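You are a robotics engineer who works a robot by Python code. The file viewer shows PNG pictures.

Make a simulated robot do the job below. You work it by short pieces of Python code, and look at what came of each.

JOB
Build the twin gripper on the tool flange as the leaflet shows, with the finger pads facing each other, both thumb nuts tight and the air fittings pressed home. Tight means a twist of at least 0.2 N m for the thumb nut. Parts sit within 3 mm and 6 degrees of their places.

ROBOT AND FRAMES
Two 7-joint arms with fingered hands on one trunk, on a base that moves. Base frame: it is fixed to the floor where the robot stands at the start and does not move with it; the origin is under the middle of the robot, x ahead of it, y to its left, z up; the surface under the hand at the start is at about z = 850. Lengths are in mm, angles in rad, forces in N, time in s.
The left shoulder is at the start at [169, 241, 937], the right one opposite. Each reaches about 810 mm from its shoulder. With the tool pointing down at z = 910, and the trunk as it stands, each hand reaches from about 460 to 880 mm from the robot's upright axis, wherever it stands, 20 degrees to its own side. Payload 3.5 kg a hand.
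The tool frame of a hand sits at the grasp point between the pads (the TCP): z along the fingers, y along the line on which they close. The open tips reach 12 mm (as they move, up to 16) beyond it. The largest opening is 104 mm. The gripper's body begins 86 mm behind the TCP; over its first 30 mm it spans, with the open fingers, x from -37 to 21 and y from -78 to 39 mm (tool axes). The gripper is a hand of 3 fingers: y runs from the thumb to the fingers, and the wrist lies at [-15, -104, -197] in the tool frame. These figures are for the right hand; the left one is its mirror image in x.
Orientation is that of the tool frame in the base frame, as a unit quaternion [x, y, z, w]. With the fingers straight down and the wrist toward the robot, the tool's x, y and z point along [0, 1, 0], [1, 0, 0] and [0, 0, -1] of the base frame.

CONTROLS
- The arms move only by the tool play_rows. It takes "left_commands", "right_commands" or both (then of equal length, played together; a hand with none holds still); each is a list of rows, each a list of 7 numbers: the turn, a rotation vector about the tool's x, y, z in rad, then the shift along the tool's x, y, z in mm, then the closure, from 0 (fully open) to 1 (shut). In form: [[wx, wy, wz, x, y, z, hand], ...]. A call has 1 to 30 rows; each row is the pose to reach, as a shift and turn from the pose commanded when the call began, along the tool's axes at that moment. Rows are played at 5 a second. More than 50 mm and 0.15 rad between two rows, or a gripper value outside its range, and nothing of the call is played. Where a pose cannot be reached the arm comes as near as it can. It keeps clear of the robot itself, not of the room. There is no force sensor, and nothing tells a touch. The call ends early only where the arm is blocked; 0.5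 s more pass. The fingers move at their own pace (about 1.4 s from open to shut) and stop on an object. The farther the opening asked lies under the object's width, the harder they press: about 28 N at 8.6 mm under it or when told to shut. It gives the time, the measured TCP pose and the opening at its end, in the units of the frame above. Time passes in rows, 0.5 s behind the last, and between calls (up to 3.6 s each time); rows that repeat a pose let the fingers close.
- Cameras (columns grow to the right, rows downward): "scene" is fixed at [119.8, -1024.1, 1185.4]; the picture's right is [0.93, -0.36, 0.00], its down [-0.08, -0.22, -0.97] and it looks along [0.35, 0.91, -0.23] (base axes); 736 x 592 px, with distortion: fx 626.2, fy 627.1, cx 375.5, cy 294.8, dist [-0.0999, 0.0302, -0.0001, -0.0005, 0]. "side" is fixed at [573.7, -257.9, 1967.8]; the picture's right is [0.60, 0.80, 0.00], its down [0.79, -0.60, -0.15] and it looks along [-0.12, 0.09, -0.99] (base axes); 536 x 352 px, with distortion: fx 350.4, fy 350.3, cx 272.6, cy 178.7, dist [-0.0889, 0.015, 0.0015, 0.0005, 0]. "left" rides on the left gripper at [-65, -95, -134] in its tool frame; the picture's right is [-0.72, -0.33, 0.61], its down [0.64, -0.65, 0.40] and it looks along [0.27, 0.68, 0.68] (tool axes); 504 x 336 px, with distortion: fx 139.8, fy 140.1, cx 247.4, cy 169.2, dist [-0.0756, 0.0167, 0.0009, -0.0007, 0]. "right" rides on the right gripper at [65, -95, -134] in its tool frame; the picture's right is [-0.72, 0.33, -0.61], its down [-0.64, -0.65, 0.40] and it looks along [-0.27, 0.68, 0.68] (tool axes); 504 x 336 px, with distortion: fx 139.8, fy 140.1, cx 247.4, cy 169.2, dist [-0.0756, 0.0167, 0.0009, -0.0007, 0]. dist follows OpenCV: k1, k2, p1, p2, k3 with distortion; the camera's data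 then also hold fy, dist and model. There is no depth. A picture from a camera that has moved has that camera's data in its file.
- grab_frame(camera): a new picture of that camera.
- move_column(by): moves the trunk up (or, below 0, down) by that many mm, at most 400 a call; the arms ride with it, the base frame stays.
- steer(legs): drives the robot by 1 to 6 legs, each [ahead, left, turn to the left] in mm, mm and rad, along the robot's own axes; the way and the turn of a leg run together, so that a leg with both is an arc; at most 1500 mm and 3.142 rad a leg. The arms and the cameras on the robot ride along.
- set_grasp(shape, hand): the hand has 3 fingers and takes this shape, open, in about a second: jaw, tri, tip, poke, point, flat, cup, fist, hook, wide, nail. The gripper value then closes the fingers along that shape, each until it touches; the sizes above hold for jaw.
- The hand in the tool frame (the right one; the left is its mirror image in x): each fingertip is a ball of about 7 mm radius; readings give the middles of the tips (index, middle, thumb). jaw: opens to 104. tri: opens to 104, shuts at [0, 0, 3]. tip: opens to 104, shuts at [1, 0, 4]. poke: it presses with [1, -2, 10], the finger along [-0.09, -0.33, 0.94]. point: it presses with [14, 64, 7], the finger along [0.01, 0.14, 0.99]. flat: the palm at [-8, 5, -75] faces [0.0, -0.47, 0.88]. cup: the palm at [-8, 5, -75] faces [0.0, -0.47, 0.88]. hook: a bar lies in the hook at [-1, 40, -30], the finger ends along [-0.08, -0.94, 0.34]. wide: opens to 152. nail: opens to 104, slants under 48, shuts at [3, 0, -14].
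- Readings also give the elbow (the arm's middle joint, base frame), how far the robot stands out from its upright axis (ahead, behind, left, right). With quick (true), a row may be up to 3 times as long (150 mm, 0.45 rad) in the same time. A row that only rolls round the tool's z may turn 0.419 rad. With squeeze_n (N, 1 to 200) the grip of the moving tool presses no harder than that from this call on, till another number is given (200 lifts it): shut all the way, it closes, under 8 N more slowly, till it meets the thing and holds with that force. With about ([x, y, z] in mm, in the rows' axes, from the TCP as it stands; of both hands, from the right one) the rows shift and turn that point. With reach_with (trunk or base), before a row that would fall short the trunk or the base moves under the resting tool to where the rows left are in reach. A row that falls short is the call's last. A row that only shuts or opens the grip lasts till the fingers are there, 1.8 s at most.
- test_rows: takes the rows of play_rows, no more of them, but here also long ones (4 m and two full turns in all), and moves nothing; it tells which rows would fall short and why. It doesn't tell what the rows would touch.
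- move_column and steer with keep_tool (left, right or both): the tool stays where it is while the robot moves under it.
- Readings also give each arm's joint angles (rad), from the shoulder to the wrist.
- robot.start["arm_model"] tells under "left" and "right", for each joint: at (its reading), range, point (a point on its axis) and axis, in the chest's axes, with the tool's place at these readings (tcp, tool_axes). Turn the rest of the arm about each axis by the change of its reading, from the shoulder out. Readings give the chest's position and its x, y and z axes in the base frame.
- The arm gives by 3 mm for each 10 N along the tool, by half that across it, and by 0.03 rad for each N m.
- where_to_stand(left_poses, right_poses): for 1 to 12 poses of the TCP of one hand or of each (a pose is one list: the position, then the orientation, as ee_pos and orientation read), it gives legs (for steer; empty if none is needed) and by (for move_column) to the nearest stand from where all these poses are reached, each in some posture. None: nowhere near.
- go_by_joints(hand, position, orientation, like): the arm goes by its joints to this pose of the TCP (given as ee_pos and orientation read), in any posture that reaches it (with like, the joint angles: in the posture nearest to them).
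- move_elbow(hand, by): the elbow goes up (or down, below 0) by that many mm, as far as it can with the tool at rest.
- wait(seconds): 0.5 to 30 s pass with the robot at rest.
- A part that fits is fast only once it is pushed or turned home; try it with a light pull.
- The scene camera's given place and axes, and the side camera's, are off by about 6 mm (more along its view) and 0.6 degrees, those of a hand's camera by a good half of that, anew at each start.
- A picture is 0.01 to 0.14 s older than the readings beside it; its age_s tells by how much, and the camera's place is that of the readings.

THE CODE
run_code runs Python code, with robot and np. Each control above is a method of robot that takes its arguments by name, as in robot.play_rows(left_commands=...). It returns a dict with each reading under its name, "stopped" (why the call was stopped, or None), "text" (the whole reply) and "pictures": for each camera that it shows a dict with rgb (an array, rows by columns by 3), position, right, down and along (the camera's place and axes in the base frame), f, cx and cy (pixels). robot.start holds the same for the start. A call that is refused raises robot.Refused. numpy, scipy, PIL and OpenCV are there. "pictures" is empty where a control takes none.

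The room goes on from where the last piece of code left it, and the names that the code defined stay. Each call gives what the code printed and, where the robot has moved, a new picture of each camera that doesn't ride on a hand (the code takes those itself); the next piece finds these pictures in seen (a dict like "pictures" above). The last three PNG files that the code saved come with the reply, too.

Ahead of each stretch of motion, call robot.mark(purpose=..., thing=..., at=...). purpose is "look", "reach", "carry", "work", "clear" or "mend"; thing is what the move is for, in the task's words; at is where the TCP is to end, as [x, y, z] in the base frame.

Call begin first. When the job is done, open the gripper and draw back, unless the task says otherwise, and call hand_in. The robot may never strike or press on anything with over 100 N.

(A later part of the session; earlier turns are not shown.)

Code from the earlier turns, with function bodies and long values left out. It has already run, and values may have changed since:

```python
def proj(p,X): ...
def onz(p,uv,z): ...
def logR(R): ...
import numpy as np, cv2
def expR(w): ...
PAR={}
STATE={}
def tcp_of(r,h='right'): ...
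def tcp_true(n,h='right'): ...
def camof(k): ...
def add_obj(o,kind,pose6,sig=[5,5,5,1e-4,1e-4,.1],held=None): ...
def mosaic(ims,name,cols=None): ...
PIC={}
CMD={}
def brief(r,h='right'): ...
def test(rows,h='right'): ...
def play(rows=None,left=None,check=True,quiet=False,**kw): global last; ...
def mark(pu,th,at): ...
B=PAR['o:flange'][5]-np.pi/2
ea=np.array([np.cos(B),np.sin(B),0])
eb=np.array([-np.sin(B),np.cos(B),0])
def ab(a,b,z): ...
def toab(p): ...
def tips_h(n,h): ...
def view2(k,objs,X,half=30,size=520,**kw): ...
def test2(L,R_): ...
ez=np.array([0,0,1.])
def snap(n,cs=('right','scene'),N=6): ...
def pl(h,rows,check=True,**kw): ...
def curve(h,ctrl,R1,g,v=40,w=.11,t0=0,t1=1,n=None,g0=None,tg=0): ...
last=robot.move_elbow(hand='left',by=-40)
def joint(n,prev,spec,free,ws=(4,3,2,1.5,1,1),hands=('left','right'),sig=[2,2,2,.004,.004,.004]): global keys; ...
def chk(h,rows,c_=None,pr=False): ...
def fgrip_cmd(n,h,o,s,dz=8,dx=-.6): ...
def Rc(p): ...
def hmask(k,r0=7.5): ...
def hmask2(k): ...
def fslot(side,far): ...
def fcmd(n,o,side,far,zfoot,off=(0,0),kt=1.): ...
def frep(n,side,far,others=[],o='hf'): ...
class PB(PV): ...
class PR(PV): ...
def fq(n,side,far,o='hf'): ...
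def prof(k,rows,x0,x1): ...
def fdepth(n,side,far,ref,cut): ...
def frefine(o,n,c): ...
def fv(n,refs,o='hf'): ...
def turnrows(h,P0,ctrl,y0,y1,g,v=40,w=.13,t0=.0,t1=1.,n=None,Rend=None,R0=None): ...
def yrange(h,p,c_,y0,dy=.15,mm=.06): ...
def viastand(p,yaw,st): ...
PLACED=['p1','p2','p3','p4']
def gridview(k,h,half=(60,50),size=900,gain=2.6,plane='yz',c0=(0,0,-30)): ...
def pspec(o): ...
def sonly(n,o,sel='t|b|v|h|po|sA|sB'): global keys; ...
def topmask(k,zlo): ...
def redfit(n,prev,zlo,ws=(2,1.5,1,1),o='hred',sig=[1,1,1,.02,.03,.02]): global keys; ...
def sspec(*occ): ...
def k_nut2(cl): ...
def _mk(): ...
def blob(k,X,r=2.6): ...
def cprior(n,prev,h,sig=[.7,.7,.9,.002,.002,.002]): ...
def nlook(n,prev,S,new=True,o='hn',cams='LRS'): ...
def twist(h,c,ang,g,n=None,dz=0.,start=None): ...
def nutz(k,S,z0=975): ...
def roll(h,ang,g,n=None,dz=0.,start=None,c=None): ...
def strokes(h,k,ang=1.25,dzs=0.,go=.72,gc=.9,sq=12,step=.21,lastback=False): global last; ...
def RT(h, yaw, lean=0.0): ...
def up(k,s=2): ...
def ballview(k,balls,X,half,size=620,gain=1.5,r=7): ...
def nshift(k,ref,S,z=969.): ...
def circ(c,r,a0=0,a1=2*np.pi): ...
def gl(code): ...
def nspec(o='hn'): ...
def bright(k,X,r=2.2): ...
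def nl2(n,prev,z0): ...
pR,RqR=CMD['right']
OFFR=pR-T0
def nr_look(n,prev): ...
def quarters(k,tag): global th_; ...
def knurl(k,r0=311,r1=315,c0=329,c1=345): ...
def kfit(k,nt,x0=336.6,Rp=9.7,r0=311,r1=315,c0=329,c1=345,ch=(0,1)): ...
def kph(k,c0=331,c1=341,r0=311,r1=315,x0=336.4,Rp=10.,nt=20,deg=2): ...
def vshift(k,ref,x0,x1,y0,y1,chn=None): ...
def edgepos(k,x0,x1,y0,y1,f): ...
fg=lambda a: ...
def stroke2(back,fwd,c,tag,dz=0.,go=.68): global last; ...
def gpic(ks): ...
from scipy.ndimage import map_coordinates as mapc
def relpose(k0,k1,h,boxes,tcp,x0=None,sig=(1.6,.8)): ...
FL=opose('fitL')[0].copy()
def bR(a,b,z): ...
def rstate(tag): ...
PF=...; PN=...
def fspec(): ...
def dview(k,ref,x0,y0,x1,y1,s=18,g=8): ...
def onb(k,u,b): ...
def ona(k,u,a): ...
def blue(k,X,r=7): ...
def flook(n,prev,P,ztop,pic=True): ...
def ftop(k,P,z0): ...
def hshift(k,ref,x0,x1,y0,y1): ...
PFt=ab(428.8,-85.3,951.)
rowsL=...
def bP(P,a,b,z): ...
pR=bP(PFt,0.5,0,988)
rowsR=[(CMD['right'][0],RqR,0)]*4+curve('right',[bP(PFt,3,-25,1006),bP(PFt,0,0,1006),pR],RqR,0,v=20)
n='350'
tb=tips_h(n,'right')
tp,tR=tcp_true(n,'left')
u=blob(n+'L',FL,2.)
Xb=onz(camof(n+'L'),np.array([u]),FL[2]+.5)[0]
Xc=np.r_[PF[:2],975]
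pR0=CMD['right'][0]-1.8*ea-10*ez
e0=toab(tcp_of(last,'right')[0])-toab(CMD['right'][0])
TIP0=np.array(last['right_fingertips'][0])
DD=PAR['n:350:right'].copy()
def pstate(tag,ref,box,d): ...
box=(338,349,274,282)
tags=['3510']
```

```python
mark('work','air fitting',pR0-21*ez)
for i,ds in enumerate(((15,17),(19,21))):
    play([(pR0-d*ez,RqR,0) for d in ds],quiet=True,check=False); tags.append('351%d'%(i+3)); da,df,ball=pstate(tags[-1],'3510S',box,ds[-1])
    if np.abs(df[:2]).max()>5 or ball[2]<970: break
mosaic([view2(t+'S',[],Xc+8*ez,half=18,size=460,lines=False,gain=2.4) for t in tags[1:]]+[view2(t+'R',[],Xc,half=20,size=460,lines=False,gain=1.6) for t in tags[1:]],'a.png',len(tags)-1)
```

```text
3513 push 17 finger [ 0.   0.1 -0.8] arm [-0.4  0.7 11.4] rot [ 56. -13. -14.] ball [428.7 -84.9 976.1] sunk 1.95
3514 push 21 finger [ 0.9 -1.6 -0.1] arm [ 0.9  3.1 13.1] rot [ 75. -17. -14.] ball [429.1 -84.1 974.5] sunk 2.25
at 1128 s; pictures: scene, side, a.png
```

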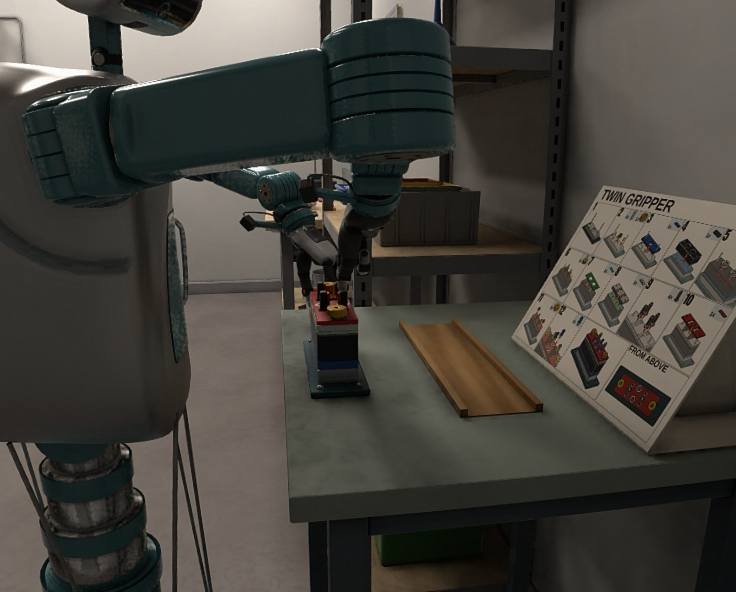

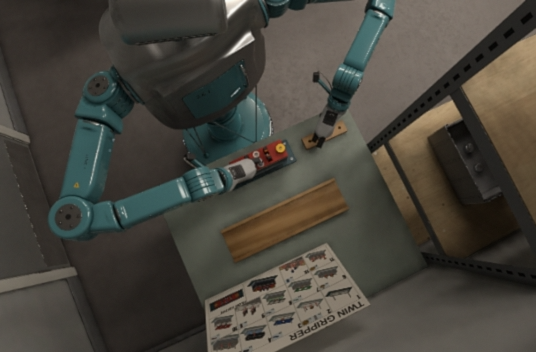

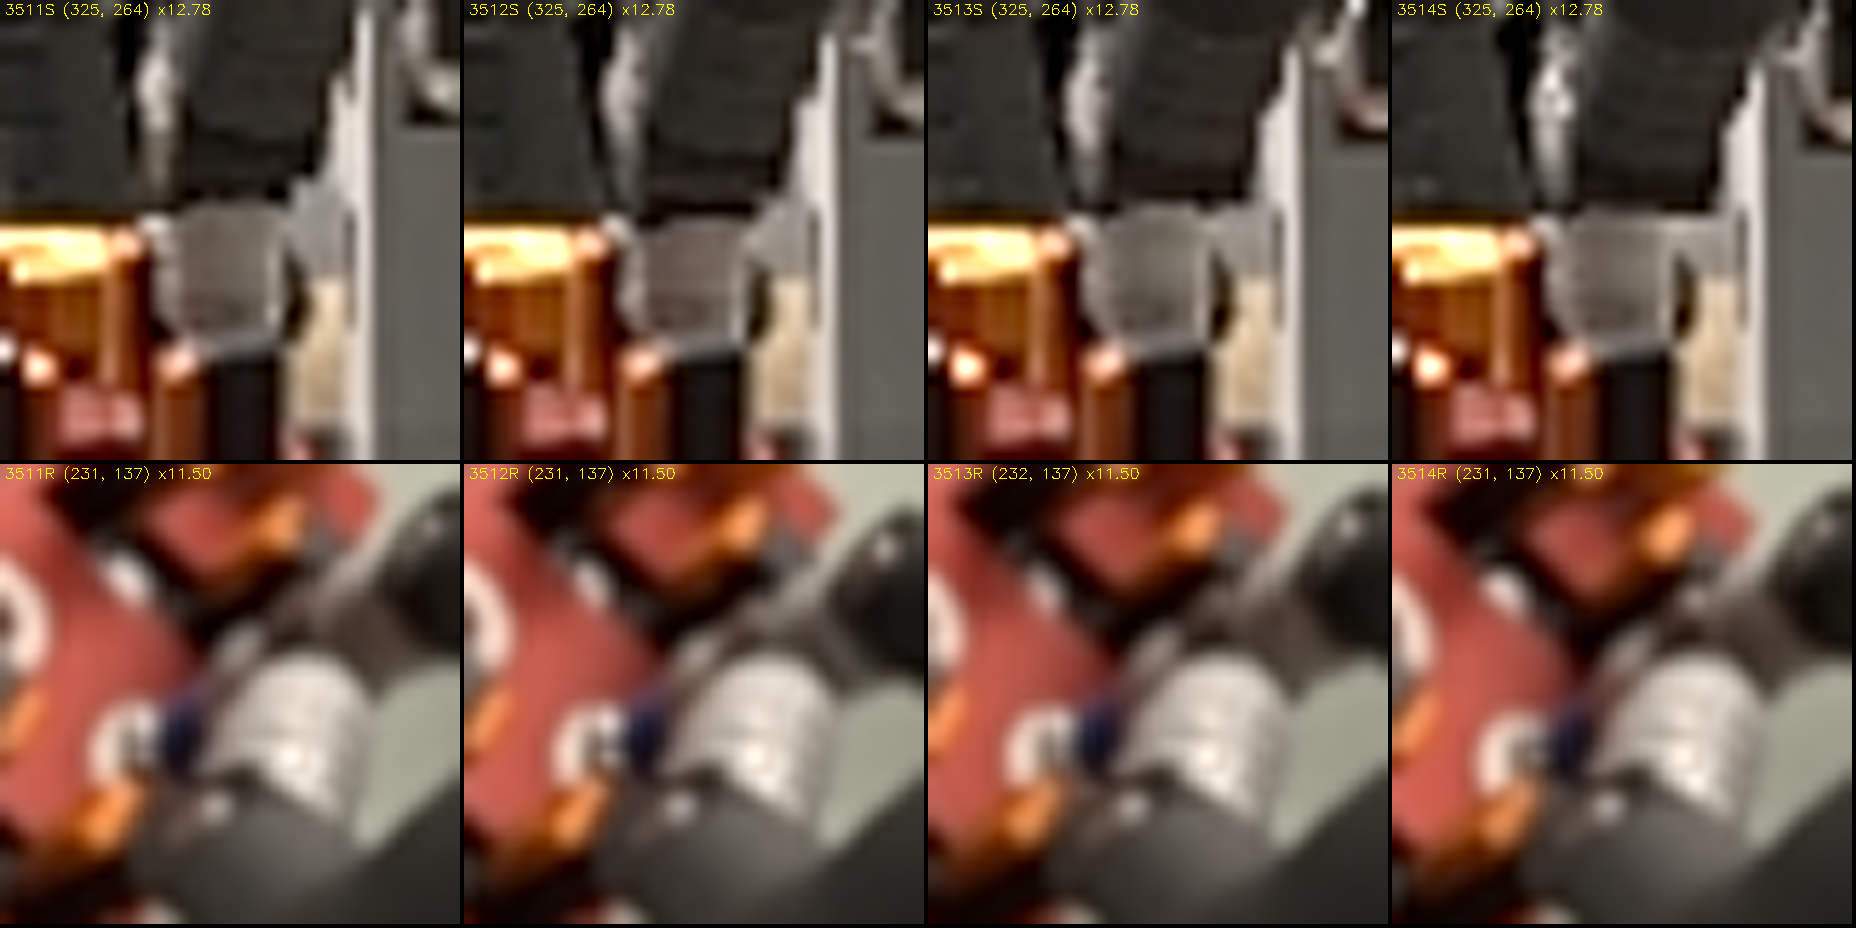

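```python
p_,R_=CMD['left']; pq=p_+R_@np.array([-.1,.3,0])-11.6*ez
rowsL=[(pq+8*ez,R_,.75),(pq+3*ez,R_,.75),(pq+.5*ez,R_,.76),(pq,R_,.78)]
rowsR=[(pR0-14*ez,RqR,0),(pR0-5*ez,RqR,0),(pR0+4*ez,RqR,0),(pR0+10*ez,RqR,0)]
mark('reach','air fitting',pq)
play(rowsR,left=rowsL,check=False,quiet=True)
pl('left',[(pq,R_,1.)],check=False,squeeze_n=8)
snap('352',('left','right','scene'),N=16); n='352'
cprior(n,'350','right'); cprior(n,'350','left')
joint(n,None,[s for s in fspec() if s[0]=='R']+[('L','holder','t','fitR','fitL')],[],ws=(2,1.5,1))
def fheight(k,P,Q):
    """height of a fitting's top from its bore, taken against the ring of the port(s) in the same picture"""
    u=blob(k,np.r_[P[:2],971.],1.8); c=camof(k); zs=np.arange(965,980,.05); pts=proj(c,[np.r_[P[:2],z] for z in zs]); j=np.linalg.norm(pts-u,axis=1).argmin()
    uq=blob(k,Q,2.6) if Q is not None else None; off=uq-proj(c,Q)[0] if Q is not None else 0; j2=np.linalg.norm(pts+off-u,axis=1).argmin()
    return round(zs[j],2),round(float(np.linalg.norm(pts[j]-u)),2),round(zs[j2],2),np.round(off,2)
print(fheight('349L',PF,PN),fheight('350R',PF,PN),fheight('352R',PF,PN))
mosaic([view2(n+'L',['fitL','holder'],FL,half=30,size=460,pts=False,gain=1.5)]+[view2(t+'R',[],Xc-8*ez,half=22,size=460,lines=False,gain=1.6) for t in ('350','352')]+[view2(t+'S',[],Xc,half=12,size=460,lines=False,gain=2.4) for t in ('349','350','352')],'a.png',3)
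```

```text
t=1130.3 stop=None pos=[429.5  41.5 883.8] yaw=-1.008 tilt=[ 0.014 -0.004] gap=5.0 tips=[[-8.9, 6.2, 4.4], [9.3, 11.1, 3.9], [0.3, -11.5, 3.2]]
  q=[1.466, 1.25, -1.707, 2.267, 1.159, -0.693, 0.161] elbow=[239.3, 369.9, 1150.1] chest=[76.0, -142.3, 1187.8] base=[22.2, -138.2, -0.054]
  read-cmd=[0.7 0.3 1.1] rot=[0.024 0.004 0.007]
  TEXT: left joints allow a turn about the tool's z of: [3.491, -2.269]
left n [1.174 0.22  0.753 0.005 0.022 0.006] true-cmd [1.3 1.  3. ]
right n [ 0.163 -1.218  0.886 -0.014  0.002 -0.006] true-cmd [0.6 0.8 0.2]
(np.float64(972.45), 0.23, np.float64(971.05), array([-0.66,  0.01])) (np.float64(972.45), 0.17, np.float64(970.35), array([ 0.56, -0.75])) (np.float64(971.65), 0.11, np.float64(970.5), array([ 0.45, -0.19]))
at 1130 s; pictures: scene, side, a.png
```

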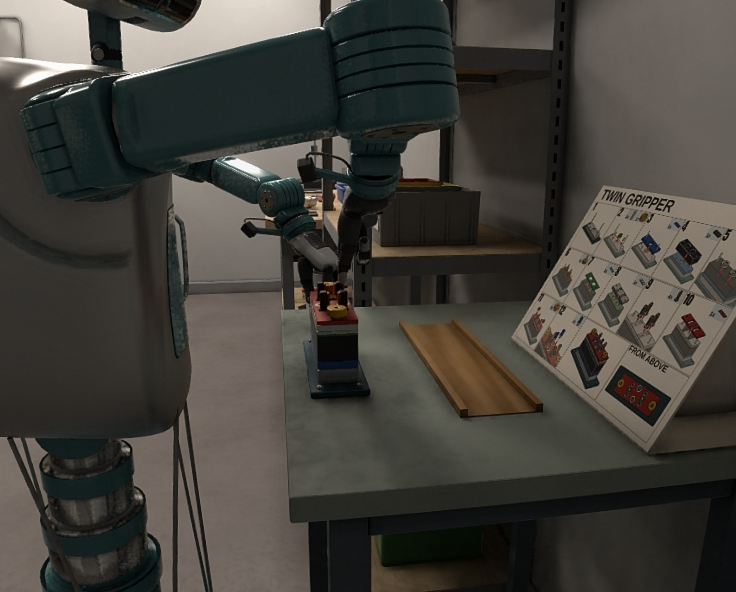

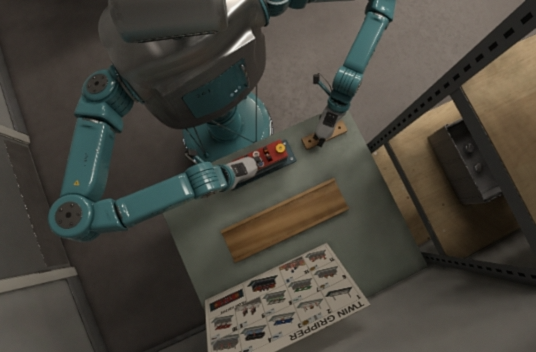

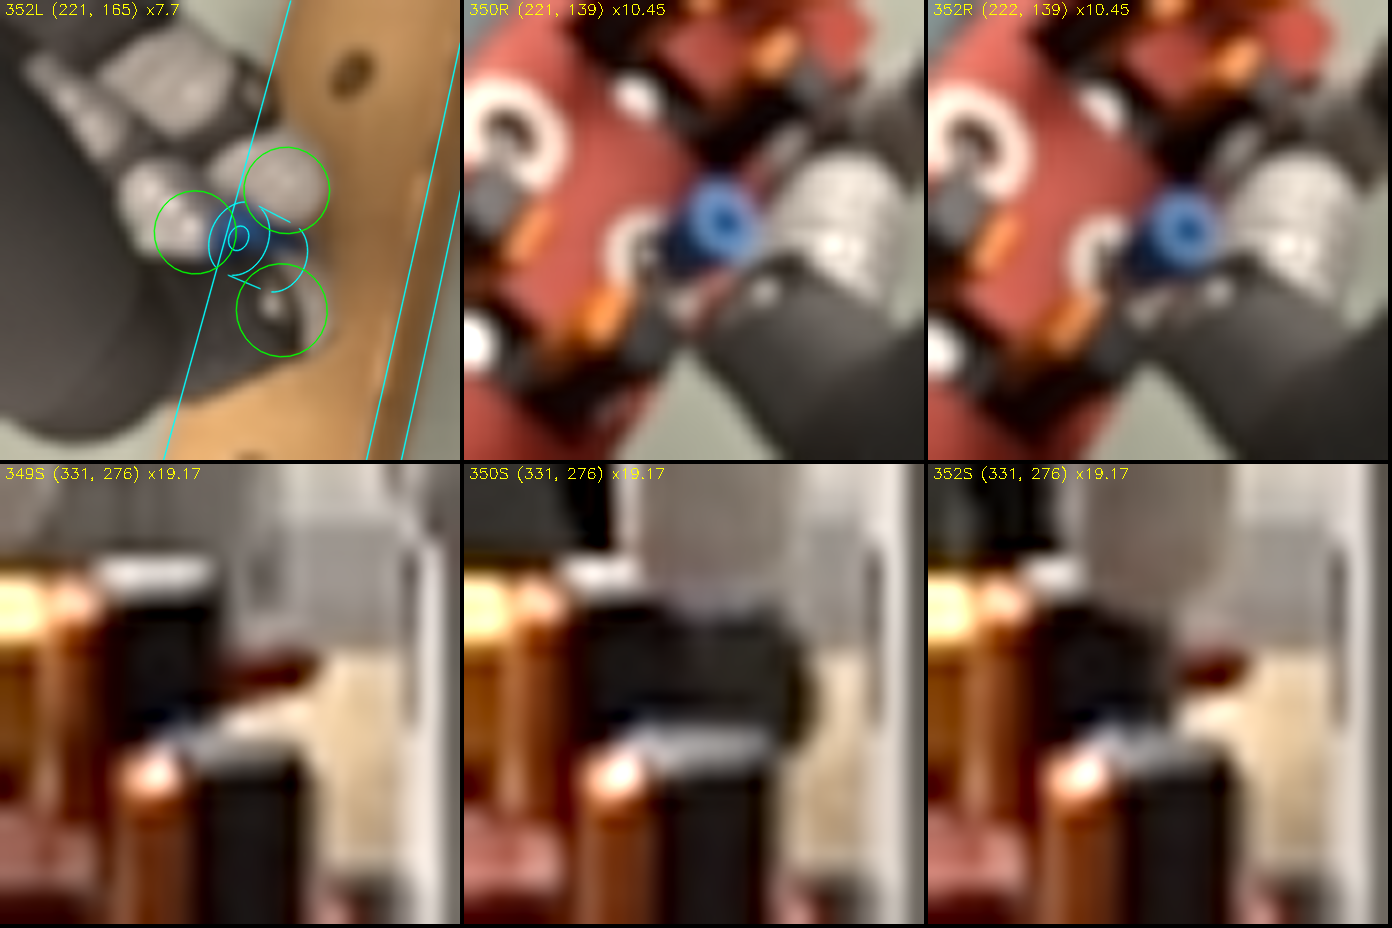

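```python
for k in ('341S','349S','350S','352S'):
    a=PIC[k]['f32'][286:293,336:347]; print(k); print((a[...,2]-a[...,0]).round().astype(int))
def fh2(k,P,z0=971.):
    # blue top's centroid against the visible white ring of the near port
    c=camof(k); u=proj(c,np.r_[P[:2],z0])[0]; x0,y0=int(u[0])-7,int(u[1])-7; a=PIC[k]['f32'][y0:y0+15,x0:x0+15]; vv,uu=np.mgrid[y0:y0+15,x0:x0+15]
    w=np.clip(a[...,2]-.9*a[...,0]-14,0,None)*(a[...,2]>50); return np.array([(w*uu).sum(),(w*vv).sum()])/w.sum()
def local_shift(k0,k1,box,d0):
    x0,y0,x1,y1=box; vv,uu=np.mgrid[y0:y1,x0:x1]; f=lambda k:PIC[k]['f32']
    from scipy.optimize import least_squares
    def res(d):
        out=[]
        for ch_ in range(3):
            b=mapc(f(k1)[...,ch_],[vv.ravel()+d[1],uu.ravel()+d[0]],order=3); out.append(b*d[2]-f(k0)[y0:y1,x0:x1,ch_].ravel())
        return np.concatenate(out)
    return least_squares(res,np.r_[d0,1.],loss='soft_l1',f_scale=4).x[:2].round(2)
u=proj(camof('350R'),np.r_[PF[:2],971.])[0]; ur=proj(camof('350R'),PF)[0]; print(u,ur,proj(camof('350R'),np.r_[PF[:2],970.])[0]-u)
print('top',local_shift('350R','352R',(int(u[0])-4,int(u[1])-5,int(u[0])+4,int(u[1])+4),[.5,.5]),'ring',local_shift('350R','352R',(int(ur[0])-6,int(ur[1])-6,int(ur[0])+0,int(ur[1])+3),[.5,.5]))
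print('model',[(proj(camof('352R'),X_)[0]-proj(camof('350R'),X_)[0]).round(2) for X_ in (np.r_[PF[:2],971.],PF)])
```

```text
341S
[[-15  -8  -3  -3  -3  -3  -3  -2  -2  -2  -3]
 [-16  -8  -4  -3  -3  -3  -2  -2  -2  -3  -4]
 [-15  -7  -5  -4  -4  -3  -3  -3  -4  -5  -6]
 [-16  -8  -8  -8  -6  -5  -5  -5  -6  -7  -8]
 [-19 -15 -20 -21 -14  -8  -6  -6  -6  -7  -9]
 [-26 -43 -49 -42 -27 -13  -7  -5  -5  -6  -9]
 [-36 -58 -67 -58 -37 -17  -7  -4  -3  -4  -8]]
349S
[[-11  -5  -2  -1  -2  -4 -10 -16 -20 -21 -22]
 [-10  -4  -1  -1  -1  -4 -11 -19 -22 -25 -28]
 [-10  -4  -1   1   1  -3 -11 -20 -26 -29 -31]
 [-11  -4  -1   2   3  -2 -10 -17 -22 -25 -29]
 [-13  -9 -11  -5  -2  -3  -7 -11 -14 -17 -22]
 [-18 -31 -33 -27 -16  -8  -5  -5  -6  -8 -14]
 [-24 -43 -51 -45 -29 -13  -5  -3  -3  -5  -7]]
350S
[[-13  -6  -2  -2  -2  -3  -3  -3  -3  -3  -4]
 [-14  -6  -2  -1  -1  -2  -2  -3  -3  -3  -3]
 [-14  -5  -1   1   1   0  -2  -2  -3  -3  -3]
 [-14  -5  -2   1   2   1  -1  -2  -2  -2  -2]
 [-16 -11 -13  -7  -3  -2  -2  -2  -2  -2  -1]
 [-22 -34 -36 -28 -17  -8  -4  -3  -3  -2  -3]
 [-29 -48 -55 -47 -29 -13  -5  -3  -3  -3  -6]]
352S
[[-12  -6  -3  -2  -2  -3  -4 -10 -17 -24 -25]
 [-12  -6  -2  -2  -1  -2  -4  -9 -18 -26 -30]
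 [-13  -6  -2   0   1   0  -3  -9 -19 -28 -32]
 [-13  -6  -3   1   2   1  -1  -7 -16 -24 -30]
 [-14 -12 -13  -7  -2  -1  -1  -4 -10 -16 -23]
 [-21 -35 -36 -28 -16  -7  -3  -3  -6  -9 -16]
 [-28 -50 -57 -47 -29 -13  -5  -3  -3  -5  -8]]
[244.978 160.385] [238.459 164.541] [-0.344  0.219]
top [0.91 0.81] ring [0.93 0.49]
model [array([1.1 , 0.57]), array([1.05, 0.53])]
at 1130 s; pictures: none, as the robot has not moved
```

```python
p_,R_=CMD['left']; cp,cR=STATE['345']['cmds']['left']; hov=cp-32.1*ea-.4*ea+.1*eb
r1=[(p_+z*ez,R_,1.) for z in (3,9,18)]
r2=turnrows('left',r1[-1][0],[p_+190*ez,ab(405,40,1050),hov+40*ez+15*eb,hov],B-.8,B+0.,1.,v=32,R0=R_,Rend=cR,t0=.3,t1=.95)
rowsL=r1+r2
rowsR=curve('right',[bP(PFt,0,0,1008),bP(PFt,5,-30,1008),bR(33,-33,1005)],RqR,0,v=22)
n_=len(rowsL); rowsR+=[rowsR[-1]]*(n_-len(rowsR))
for a_,b_ in zip(rowsL,rowsR): print(toab(a_[0]).round(),round(np.arctan2(a_[1][1,1],a_[1][0,1])-B,2),toab(b_[0]-OFFR).round())
chk('left',rowsL); ok=test2(rowsL,rowsR); print(ok, test(rowsL+[(hov-50*ez,cR,1.)],'left'))
mark('carry','air fitting',hov); play(rowsR[:4],left=rowsL[:4],check=False,quiet=True); print(last['left_fingertips'])
snap('353',('left',),N=8); cprior('353','352','left'); print(blue('353L',tcp_true('353','left')[0])[0])
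mosaic([view2(m+'L',[],tcp_true(m,'left')[0]-10*ez,half=30,size=600,lines=False,gain=1.7) for m in ('344','353')],'a.png',2)
```

```text
[410. 132. 886.] -0.8 [429. -88. 997.]
[410. 132. 892.] -0.8 [ 432. -105. 1004.]
[410. 132. 901.] -0.8 [ 435. -124. 1006.]
[410. 131. 915.] -0.8 [ 438. -143. 1006.]
[410. 129. 945.] -0.8 [ 441. -162. 1006.]
[410. 122. 973.] -0.8 [ 444. -181. 1005.]
[ 409.  111. 1000.] -0.78 [ 445. -191. 1005.]
[ 408.   92. 1022.] -0.67 [ 445. -191. 1005.]
[ 406.   66. 1037.] -0.55 [ 445. -191. 1005.]
[ 404.   38. 1044.] -0.44 [ 445. -191. 1005.]
[ 402.    9. 1046.] -0.33 [ 445. -191. 1005.]
[ 400.  -20. 1044.] -0.22 [ 445. -191. 1005.]
[ 397.  -49. 1038.] -0.11 [ 445. -191. 1005.]
[ 395.  -75. 1025.] 0.0 [ 445. -191. 1005.]
[ 395.  -84. 1013.] 0.0 [ 445. -191. 1005.]
left 15 steps [29.37  0.11] err 4.5 marg 0.00 shelf 96 q [ 2.08  0.2  -1.73  2.36  1.16 -1.53  2.06] elbow [ 359.  194. 1289.]
True True
[[-9.2, 6.5, 4.0], [7.5, 10.1, 5.0], [-0.9, -10.4, 3.1]]
[250.947 193.459]
at 1132 s; pictures: scene, side, a.png
```

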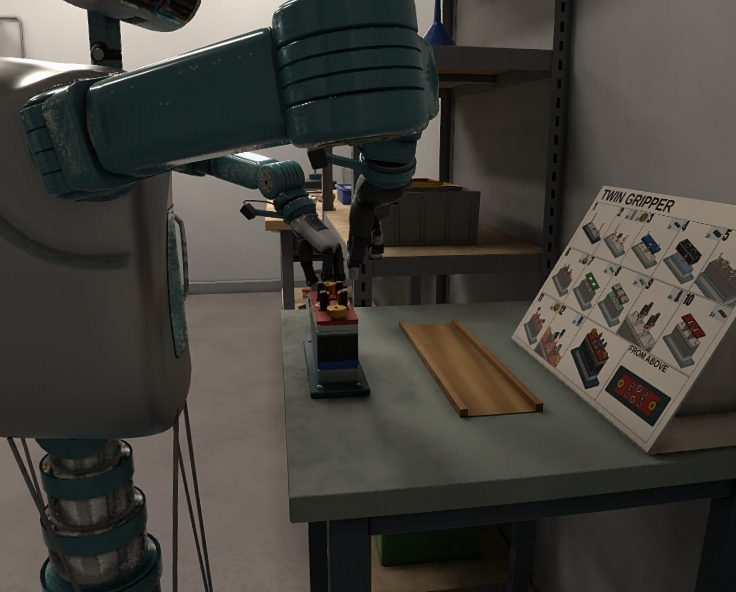

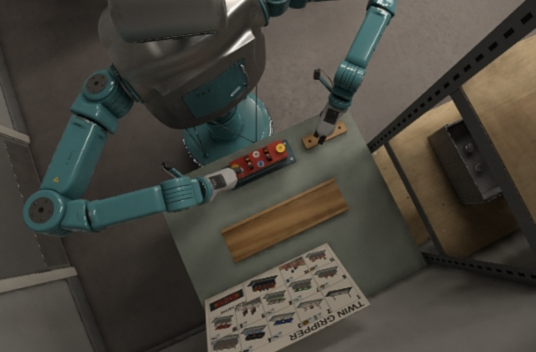

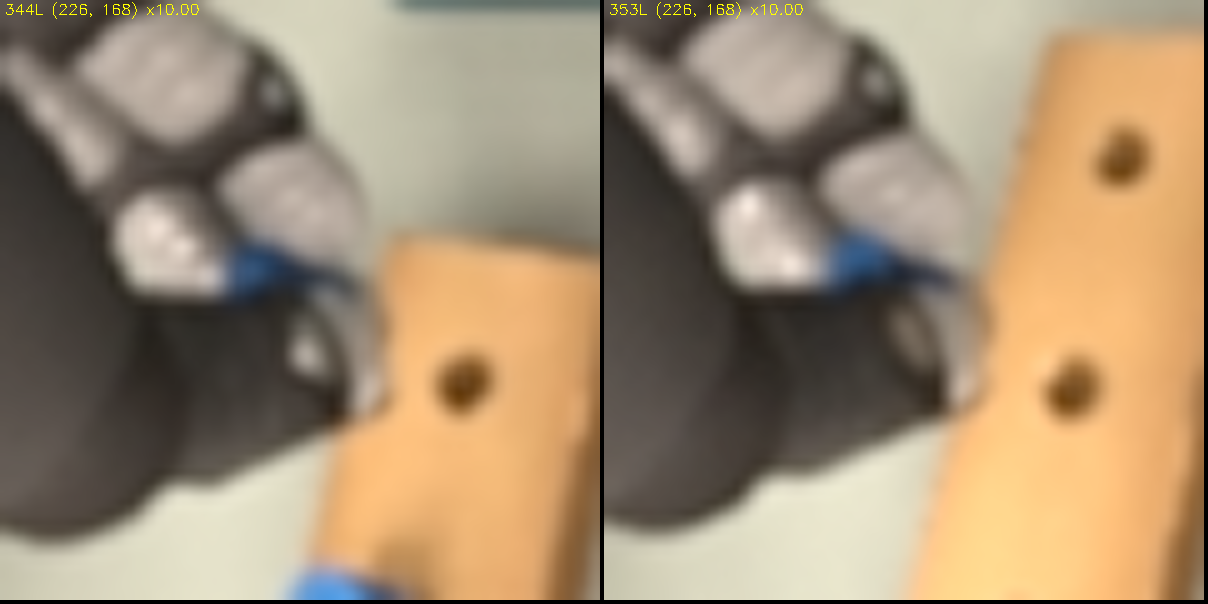

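```python
play(rowsR[4:],left=rowsL[4:],check=False,quiet=True); brief(last,'left')
snap('354',('left','right','scene'),N=16); n='354'
for h in ('left','right'): cprior(n,'345',h,[1.2,1.2,1.2,.003,.003,.003])
PLACED_=PLACED
def fspec(): 
    oc=PLACED+['nl','nr','f1']
    return [('R','red','t|po',*oc),('R','flange','Bt|Bb','grey','black','red',*oc),('R','nr','ot|in|ob|os'),('L','red','t|po|pi',*oc),('L','flange','Bt|Bb','grey','black','red',*oc),('L','holder','t'),('L','nr','ot|in|ob|os')]
joint(n,None,fspec(),[],ws=(3,2,1.5,1))
tp,tR=tcp_true(n,'left'); print((toab(tp)-toab(PN)).round(1),tR[:2,2].round(3),blue(n+'L',tp)[0])
uR=blue(n+'R',tp)[0]; print([(z,toab(onz(camof(n+'R'),np.array([uR]),z)[0]).round(1)) for z in (1012,1013,1014)])
ims=dview('354S','319S',305,256,337,290,g=6)
mosaic(ims+[view2(n+c,['red','f1'],tp-28*ez,half=hh,size=576,pts=False,gain=g) for c,hh,g in (('L',44,1.7),('R',30,1.3),('S',36,2.))],'a.png',3)
d_=(PIC['354S']['f32']-PIC['319S']['f32'])[259:283,313:330]; print(np.arange(313,330)); print(d_.mean(2).round().astype(int)); print(ftop('354S',PN,1014))
```

```text
t=1134.8 stop=None pos=[ 370.7 -168.2 1009.3] yaw=-0.210 tilt=[0.006 0.002] gap=4.1 tips=[[-7.8, 6.8, 3.0], [8.9, 10.4, 4.1], [0.2, -9.4, 2.7]]
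  q=[1.854, 0.195, -1.604, 2.335, 1.068, -1.73, 1.955] elbow=[406.5, 111.9, 1230.2] chest=[73.1, -142.3, 1192.0] base=[22.2, -138.2, -0.054]
  read-cmd=[ 2.5 -2.4 -3.7] rot=[0.024 0.002 0.005]
  TEXT: left joints allow a turn about the tool's z of: [4.538, -1.222] | right joints allow a turn about the tool's z of: [0.698, -3.142]
left n [ 0.899 -1.002  1.489  0.011  0.006  0.01 ] true-cmd [ 3.4 -2.6 -2.3]
right n [ 0.135  1.252  2.298 -0.011  0.006 -0.006] true-cmd [1.  2.4 0.5]
[ 1.6  0.  59.5] [0.001 0.012] [250.452 193.546]
[(1012, array([ 398.9,  -83.9, 1012. ])), (1013, array([ 398.9,  -85.5, 1013. ])), (1014, array([ 398.9,  -87.2, 1014. ]))]
[313 314 315 316 317 318 319 320 321 322 323 324 325 326 327 328 329]
[[ 13  10  11  13   3   0   1  -1   1   1   0  -2   7  55  41 -13 -14]
 [ 16  14  16  14   5   1   2   0   0   0  -3  -3  26  40   8 -17 -18]
 [-53 -49 -52 -59 -47  -7   0  -1  -2  -3  -4  11  33  25  12 -10 -19]
 [-66 -67 -70 -73 -69 -22   2   1   1  -2   2  25  39  16  13  10 -14]
 [-62 -65 -66 -65 -66 -40  -1   9  -3  -6   4  21  22  13  11  16   7]
 [-64 -63 -63 -61 -63 -61 -48 -40 -55 -45 -14  11  14  12  10  13  12]
 [-63 -62 -61 -61 -62 -65 -87 -93 -92 -75 -42   4  13  10  11  13   9]
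 [-61 -60 -60 -61 -63 -69 -85 -95 -86 -72 -54   2  16  11  10  13  11]
 [-61 -61 -60 -62 -67 -71 -87 -96 -91 -70 -53   1  17  14  13  11   9]
 [-62 -62 -65 -66 -69 -73 -88 -92 -86 -62 -51   0  17  13  14  15  12]
 [-66 -63 -57 -51 -50 -57 -62 -53 -46 -28 -42  -1  15  11  12  14  11]
 [-44 -34 -22  -9  -7 -27 -45 -48 -49 -36 -37   0  14   9   9  12  -3]
 [ -7   0  -3  -6  -4 -18 -28 -27 -28 -39 -53  -9  14  10   3   2  -9]
 [ -2   0   0  -3  10  -7 -24 -27 -28 -42 -70 -28   1   9 -13  -3  -1]
 [  1  -1  -2  -2   6  23  22  -3  -3 -14 -42  -5  27  28  -5   3   1]
 [  0   1   1   6 -23 -19  -9 -10   8   0 -26   4  31  30  -1   4   1]
 [  0   0   0   3  -6 -19 -16 -17 -19 -18 -29   2  30  35  -2   2   1]
 [  0   0   1   3  -5 -13  -9  -8  -4  -6 -28   7  37  36   2   1   0]
 [  0   0   0   1  -4  -8 -12 -15 -14 -14 -34   6  29  23   4   0   0]
 [  0   0   0   1   3   4  -2 -14  -9  -8 -32   2  10   2  -2   0  -1]
 [  0   0   1   1   2   4   0 -15  -7  -1 -31   1   6  -2  -1   1   0]
 [  0   0   0   1   1   3  -2 -15  -9  -1 -28  -1   6  -1  -1   1   2]
 [  1   0   0   0   2   3  -1   4  -1   6   8  16   5   2   1   2   1]
 [ -1   0   0   2   3   6   9   7   6   0   0   7   7  14  11   7   7]]
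None
at 1135 s; pictures: scene, side, a.png
```

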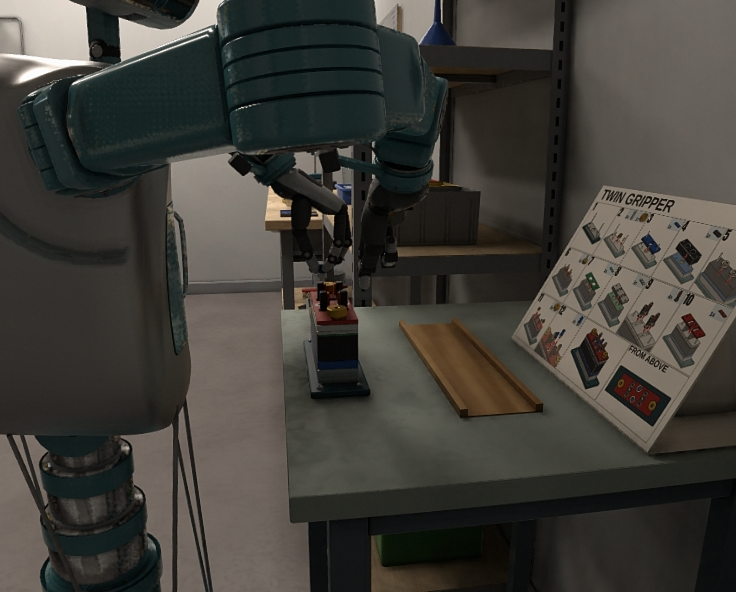

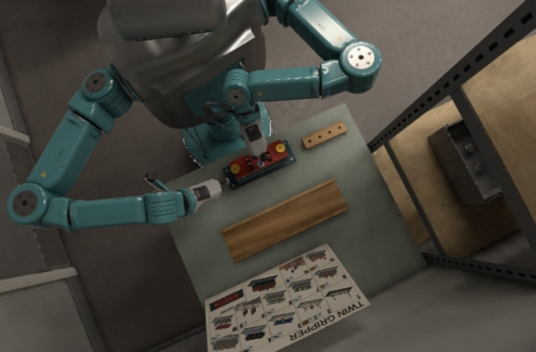

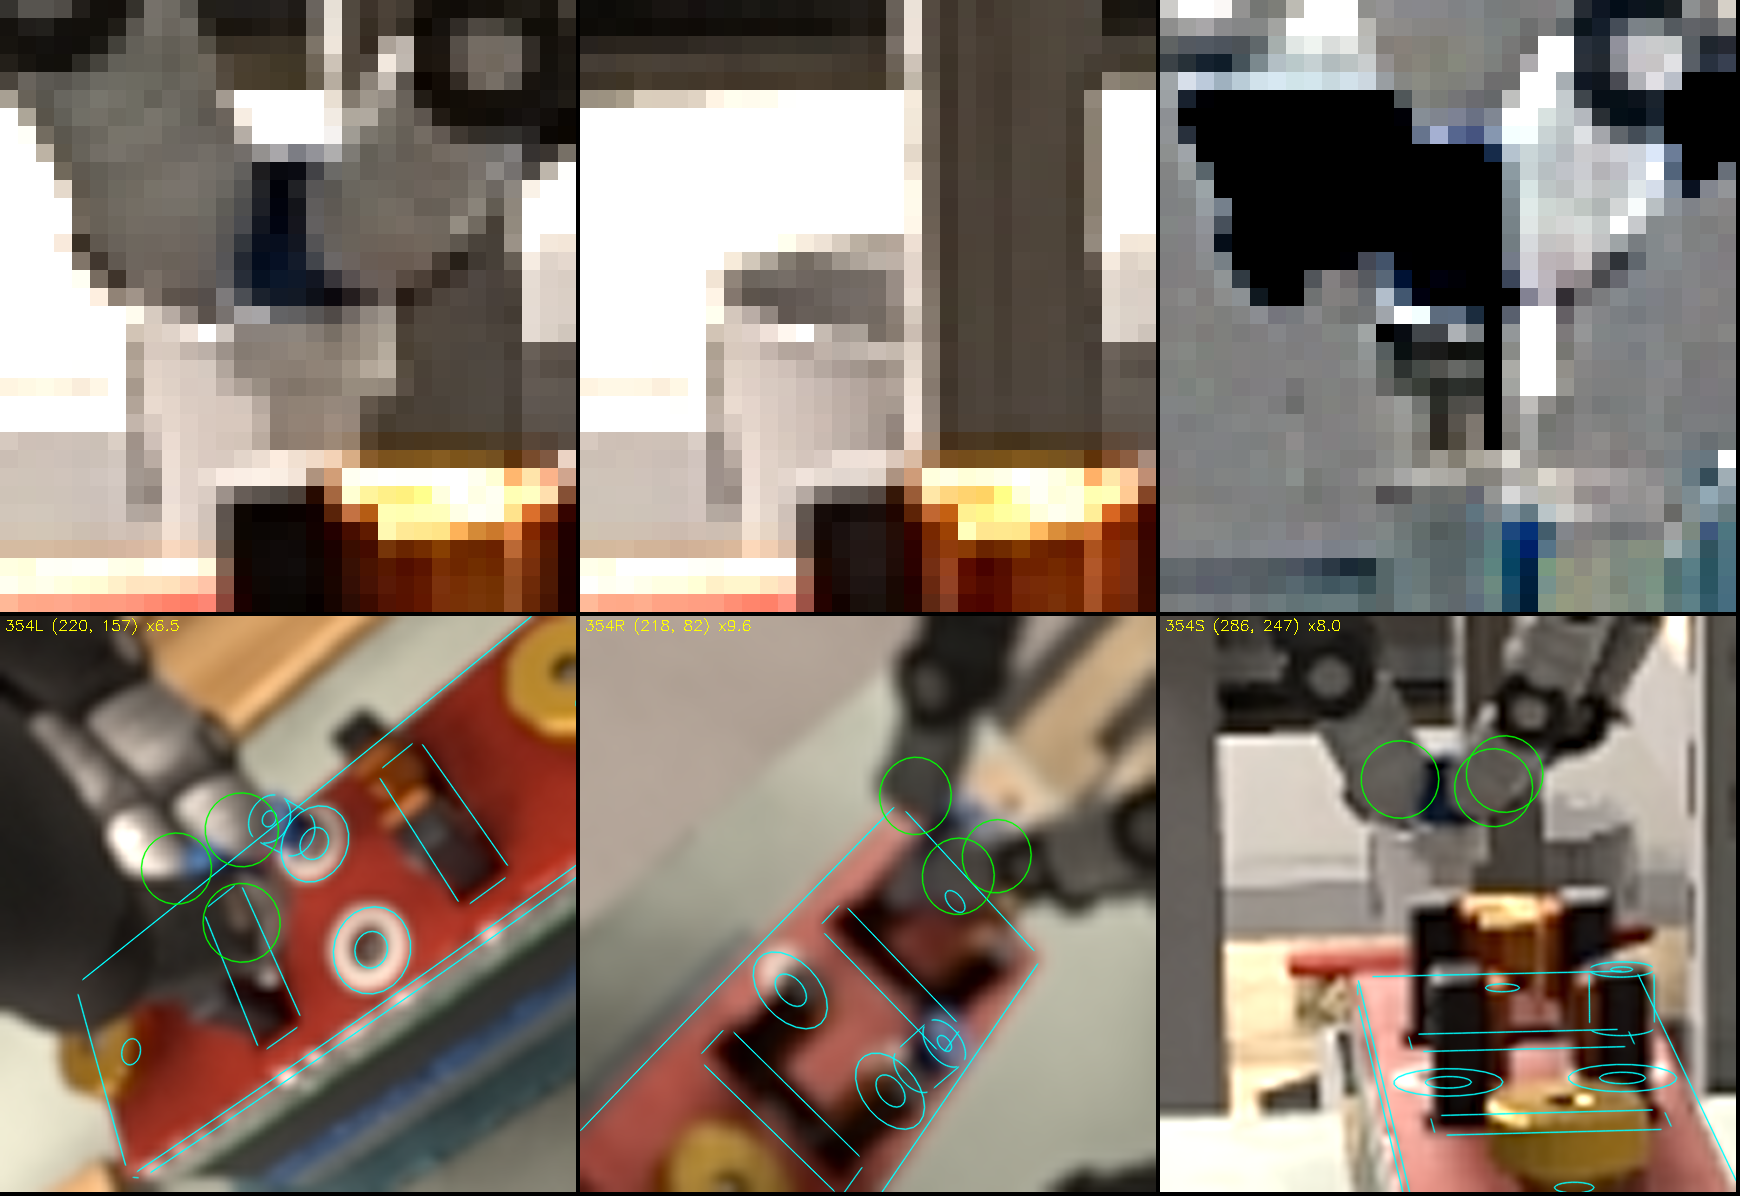

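```python
Xs=onb('354S',[322.1,280.0],-85.3); print('stem',toab(Xs),'top',toab(onb('354S',[321.3,263.5],-85.3)))
p_,R_=CMD['left']; Q=expR(.018*eb); d=Xs-tp
pq=p_+(396.6-toab(Xs)[0])*ea+.3*eb+(954.2-Xs[2])*ez-(Q@d-d); Rq=Q@R_; print(toab(pq)-toab(p_),toab(Q@d-d))
mark('carry','air fitting',pq-8*ez); pl('left',[(np.r_[pq[:2],z],Rq,1.) for z in (p_[2]-8,p_[2]-20,pq[2]+4,pq[2])])
flook('355','354',PN,979.2); print(ftop('355S',PN,979))
```

```text
stem [398.7 -85.3 988.4] top [ 398.   -85.3 1012.8]
[ -1.7   0.3 -34.2] [-0.4 -0.   0. ]
t=1136.1 stop=None pos=[ 367.9 -167.5  976.8] yaw=-0.213 tilt=[-0.012 -0.002] gap=4.1 tips=[[-7.8, 6.8, 3.0], [8.9, 10.4, 4.1], [0.2, -9.4, 2.7]]
  q=[1.784, 0.195, -1.684, 2.334, 0.972, -1.703, 1.976] elbow=[409.2, 113.9, 1206.2] chest=[73.2, -142.3, 1192.0] base=[22.2, -138.2, -0.054]
  read-cmd=[ 1.3 -2.3 -2. ] rot=[0.017 0.002 0.002]
  TEXT: left joints allow a turn about the tool's z of: [4.538, -1.222]
left n [ 2.036 -0.895  0.438  0.016  0.009  0.013] true-cmd [ 3.7 -3.  -2.4]
right n [ 0.18   1.21   2.659 -0.012  0.006 -0.005] true-cmd [1.1 2.4 0.8]
tcp-port [ 0.3  0.  25.2] [-0.02   0.015] blue in L [250.399 193.489]
R [(977.2, [0.3, 4.4]), (978.2, [0.3, 3.0]), (979.2, [0.3, 1.6])]
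(array([320.18, 286.25]), array([395.8, -85.5, 979.2]))
at 1136 s; pictures: scene, side, a.png
```

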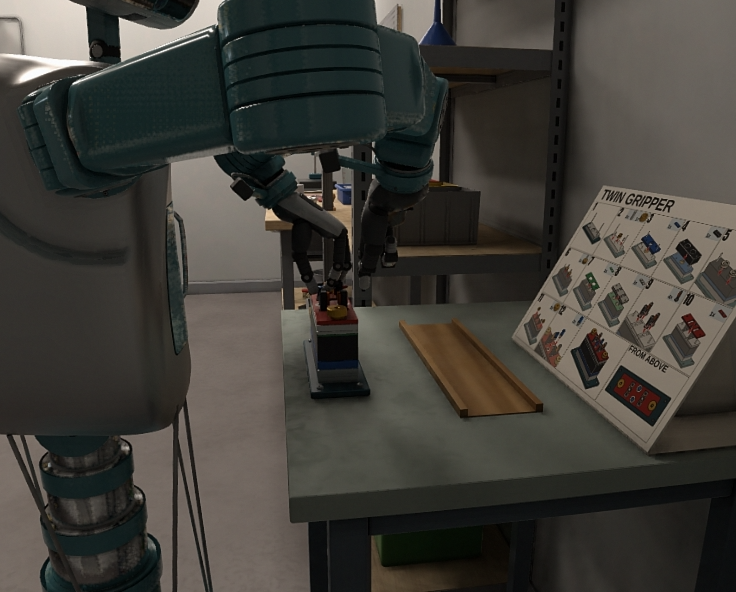

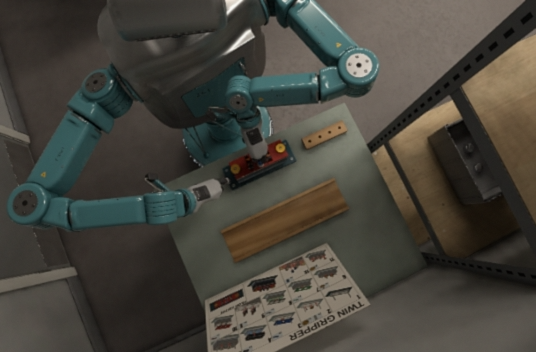

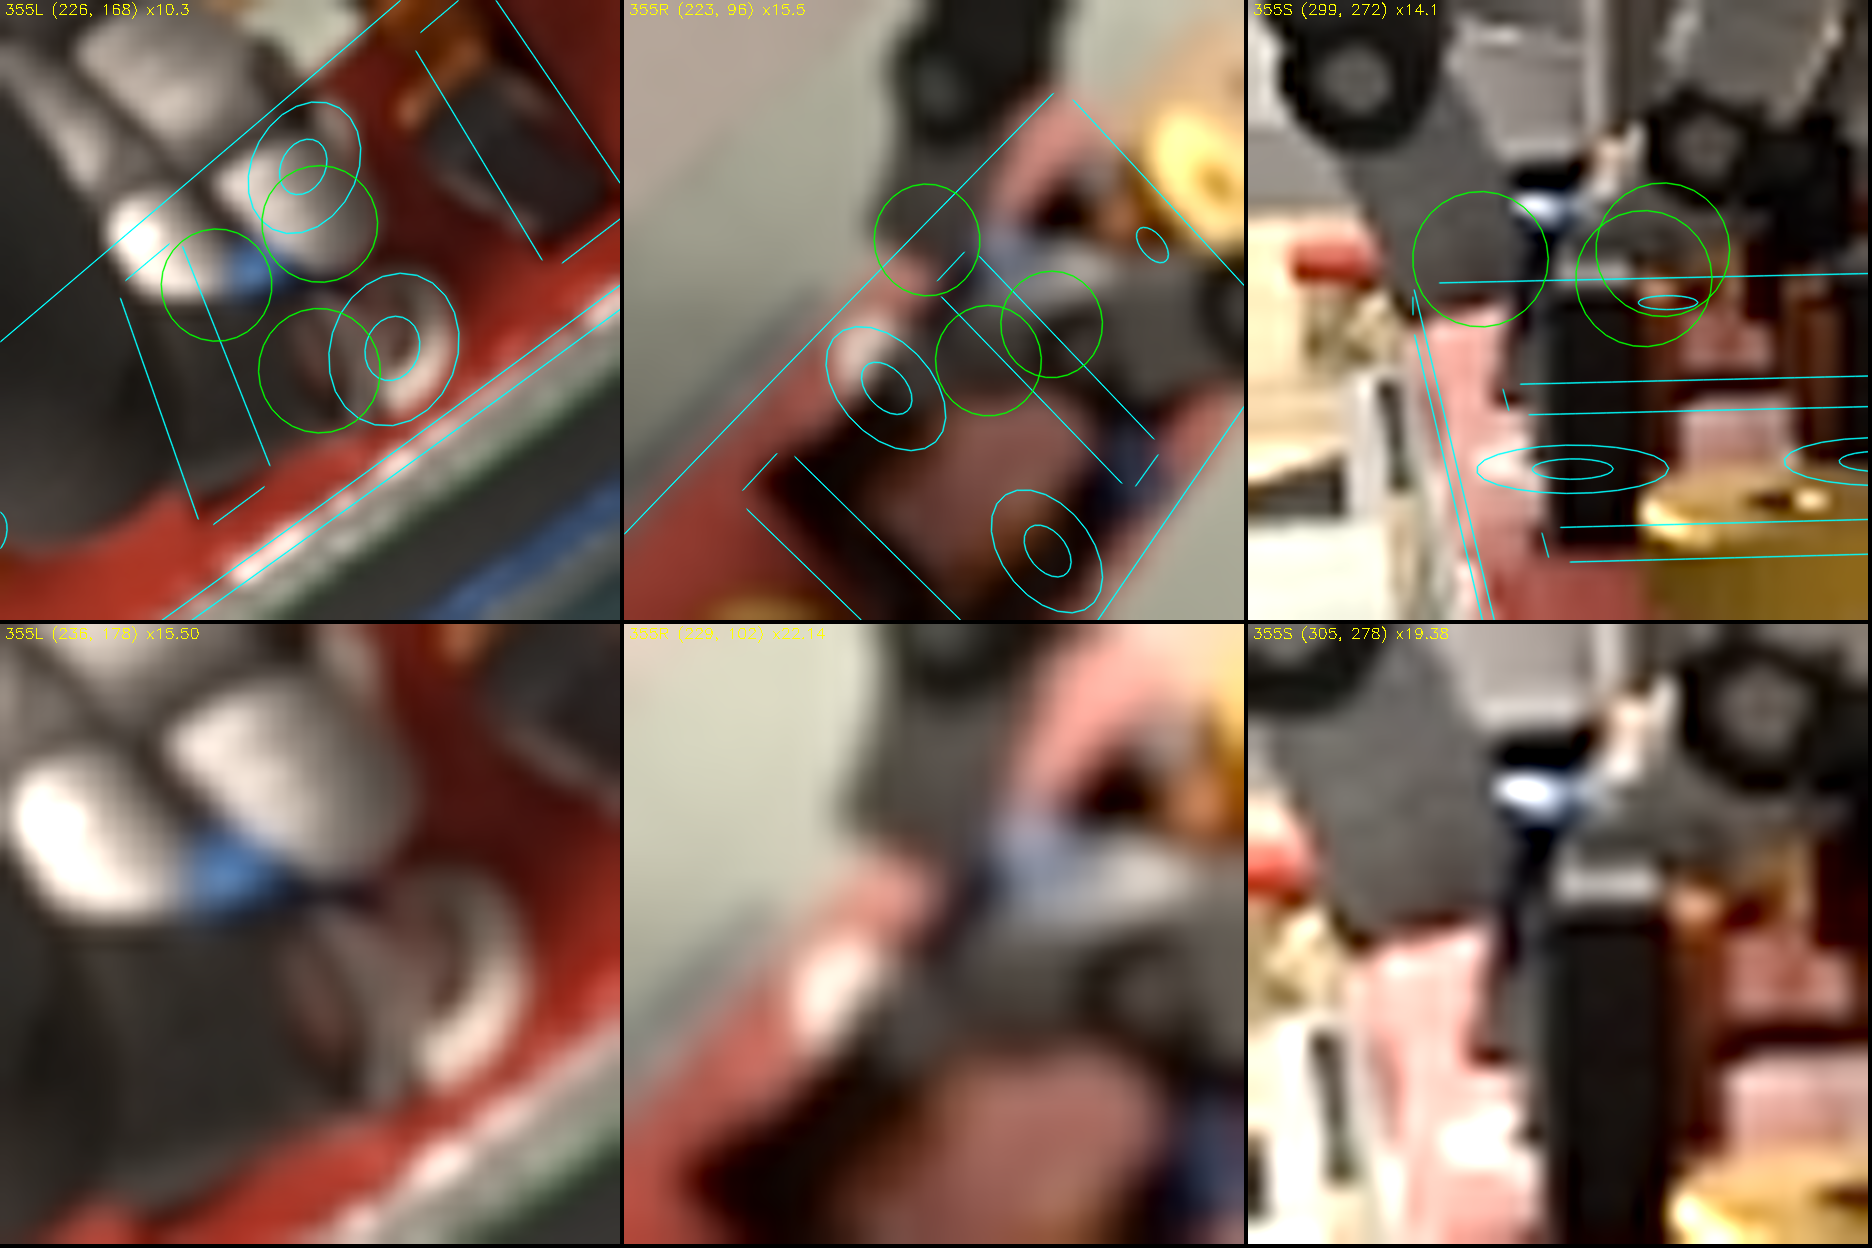

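```python
p_,R_=CMD['left']; pq=p_-.15*eb+.1*ea; P2=pq.copy()
mark('work','air fitting',pq-8.5*ez); pl('left',[(pq-z*ez,R_,1.) for z in (1.5,3,4.5,6,7.3,8.5)])
flook('356','355',PN,972)
def jsink(k,ref,dr): return (round(1.5*hshift(k,ref,303,311,273+dr,281+dr),2),round(1.5*hshift(k,ref,328,335,278+dr,285+dr),2))
print(jsink('356S','355S',0))
```

```text
t=1137.5 stop=None pos=[ 370.4 -167.7  969.2] yaw=-0.210 tilt=[-0.01  -0.003] gap=3.9 tips=[[-8.8, 7.3, 3.2], [8.9, 10.4, 4.1], [1.1, -10.3, 2.3]]
  q=[1.77, 0.194, -1.703, 2.332, 0.946, -1.698, 1.981] elbow=[410.2, 113.3, 1205.9] chest=[72.9, -142.2, 1192.1] base=[22.1, -138.2, -0.054]
  read-cmd=[ 3.7 -2.4 -1.1] rot=[0.015 0.001 0.004]
  TEXT: left joints allow a turn about the tool's z of: [4.538, -1.222]
left n [ 1.077 -0.661 -0.195  0.018  0.013  0.012] true-cmd [ 4.2 -3.  -1.2]
right n [ 0.284  1.065  2.909 -0.012  0.005 -0.004] true-cmd [1.  2.3 1.2]
tcp-port [ 0.9 -0.1 18. ] [-0.023  0.016] blue in L [250.066 193.519]
R [(970, [1.6, 5.7]), (971, [1.6, 4.3]), (972, [1.6, 3.0])]
(np.float64(6.82), np.float64(7.57))
at 1137 s; pictures: scene, side, a.png
```

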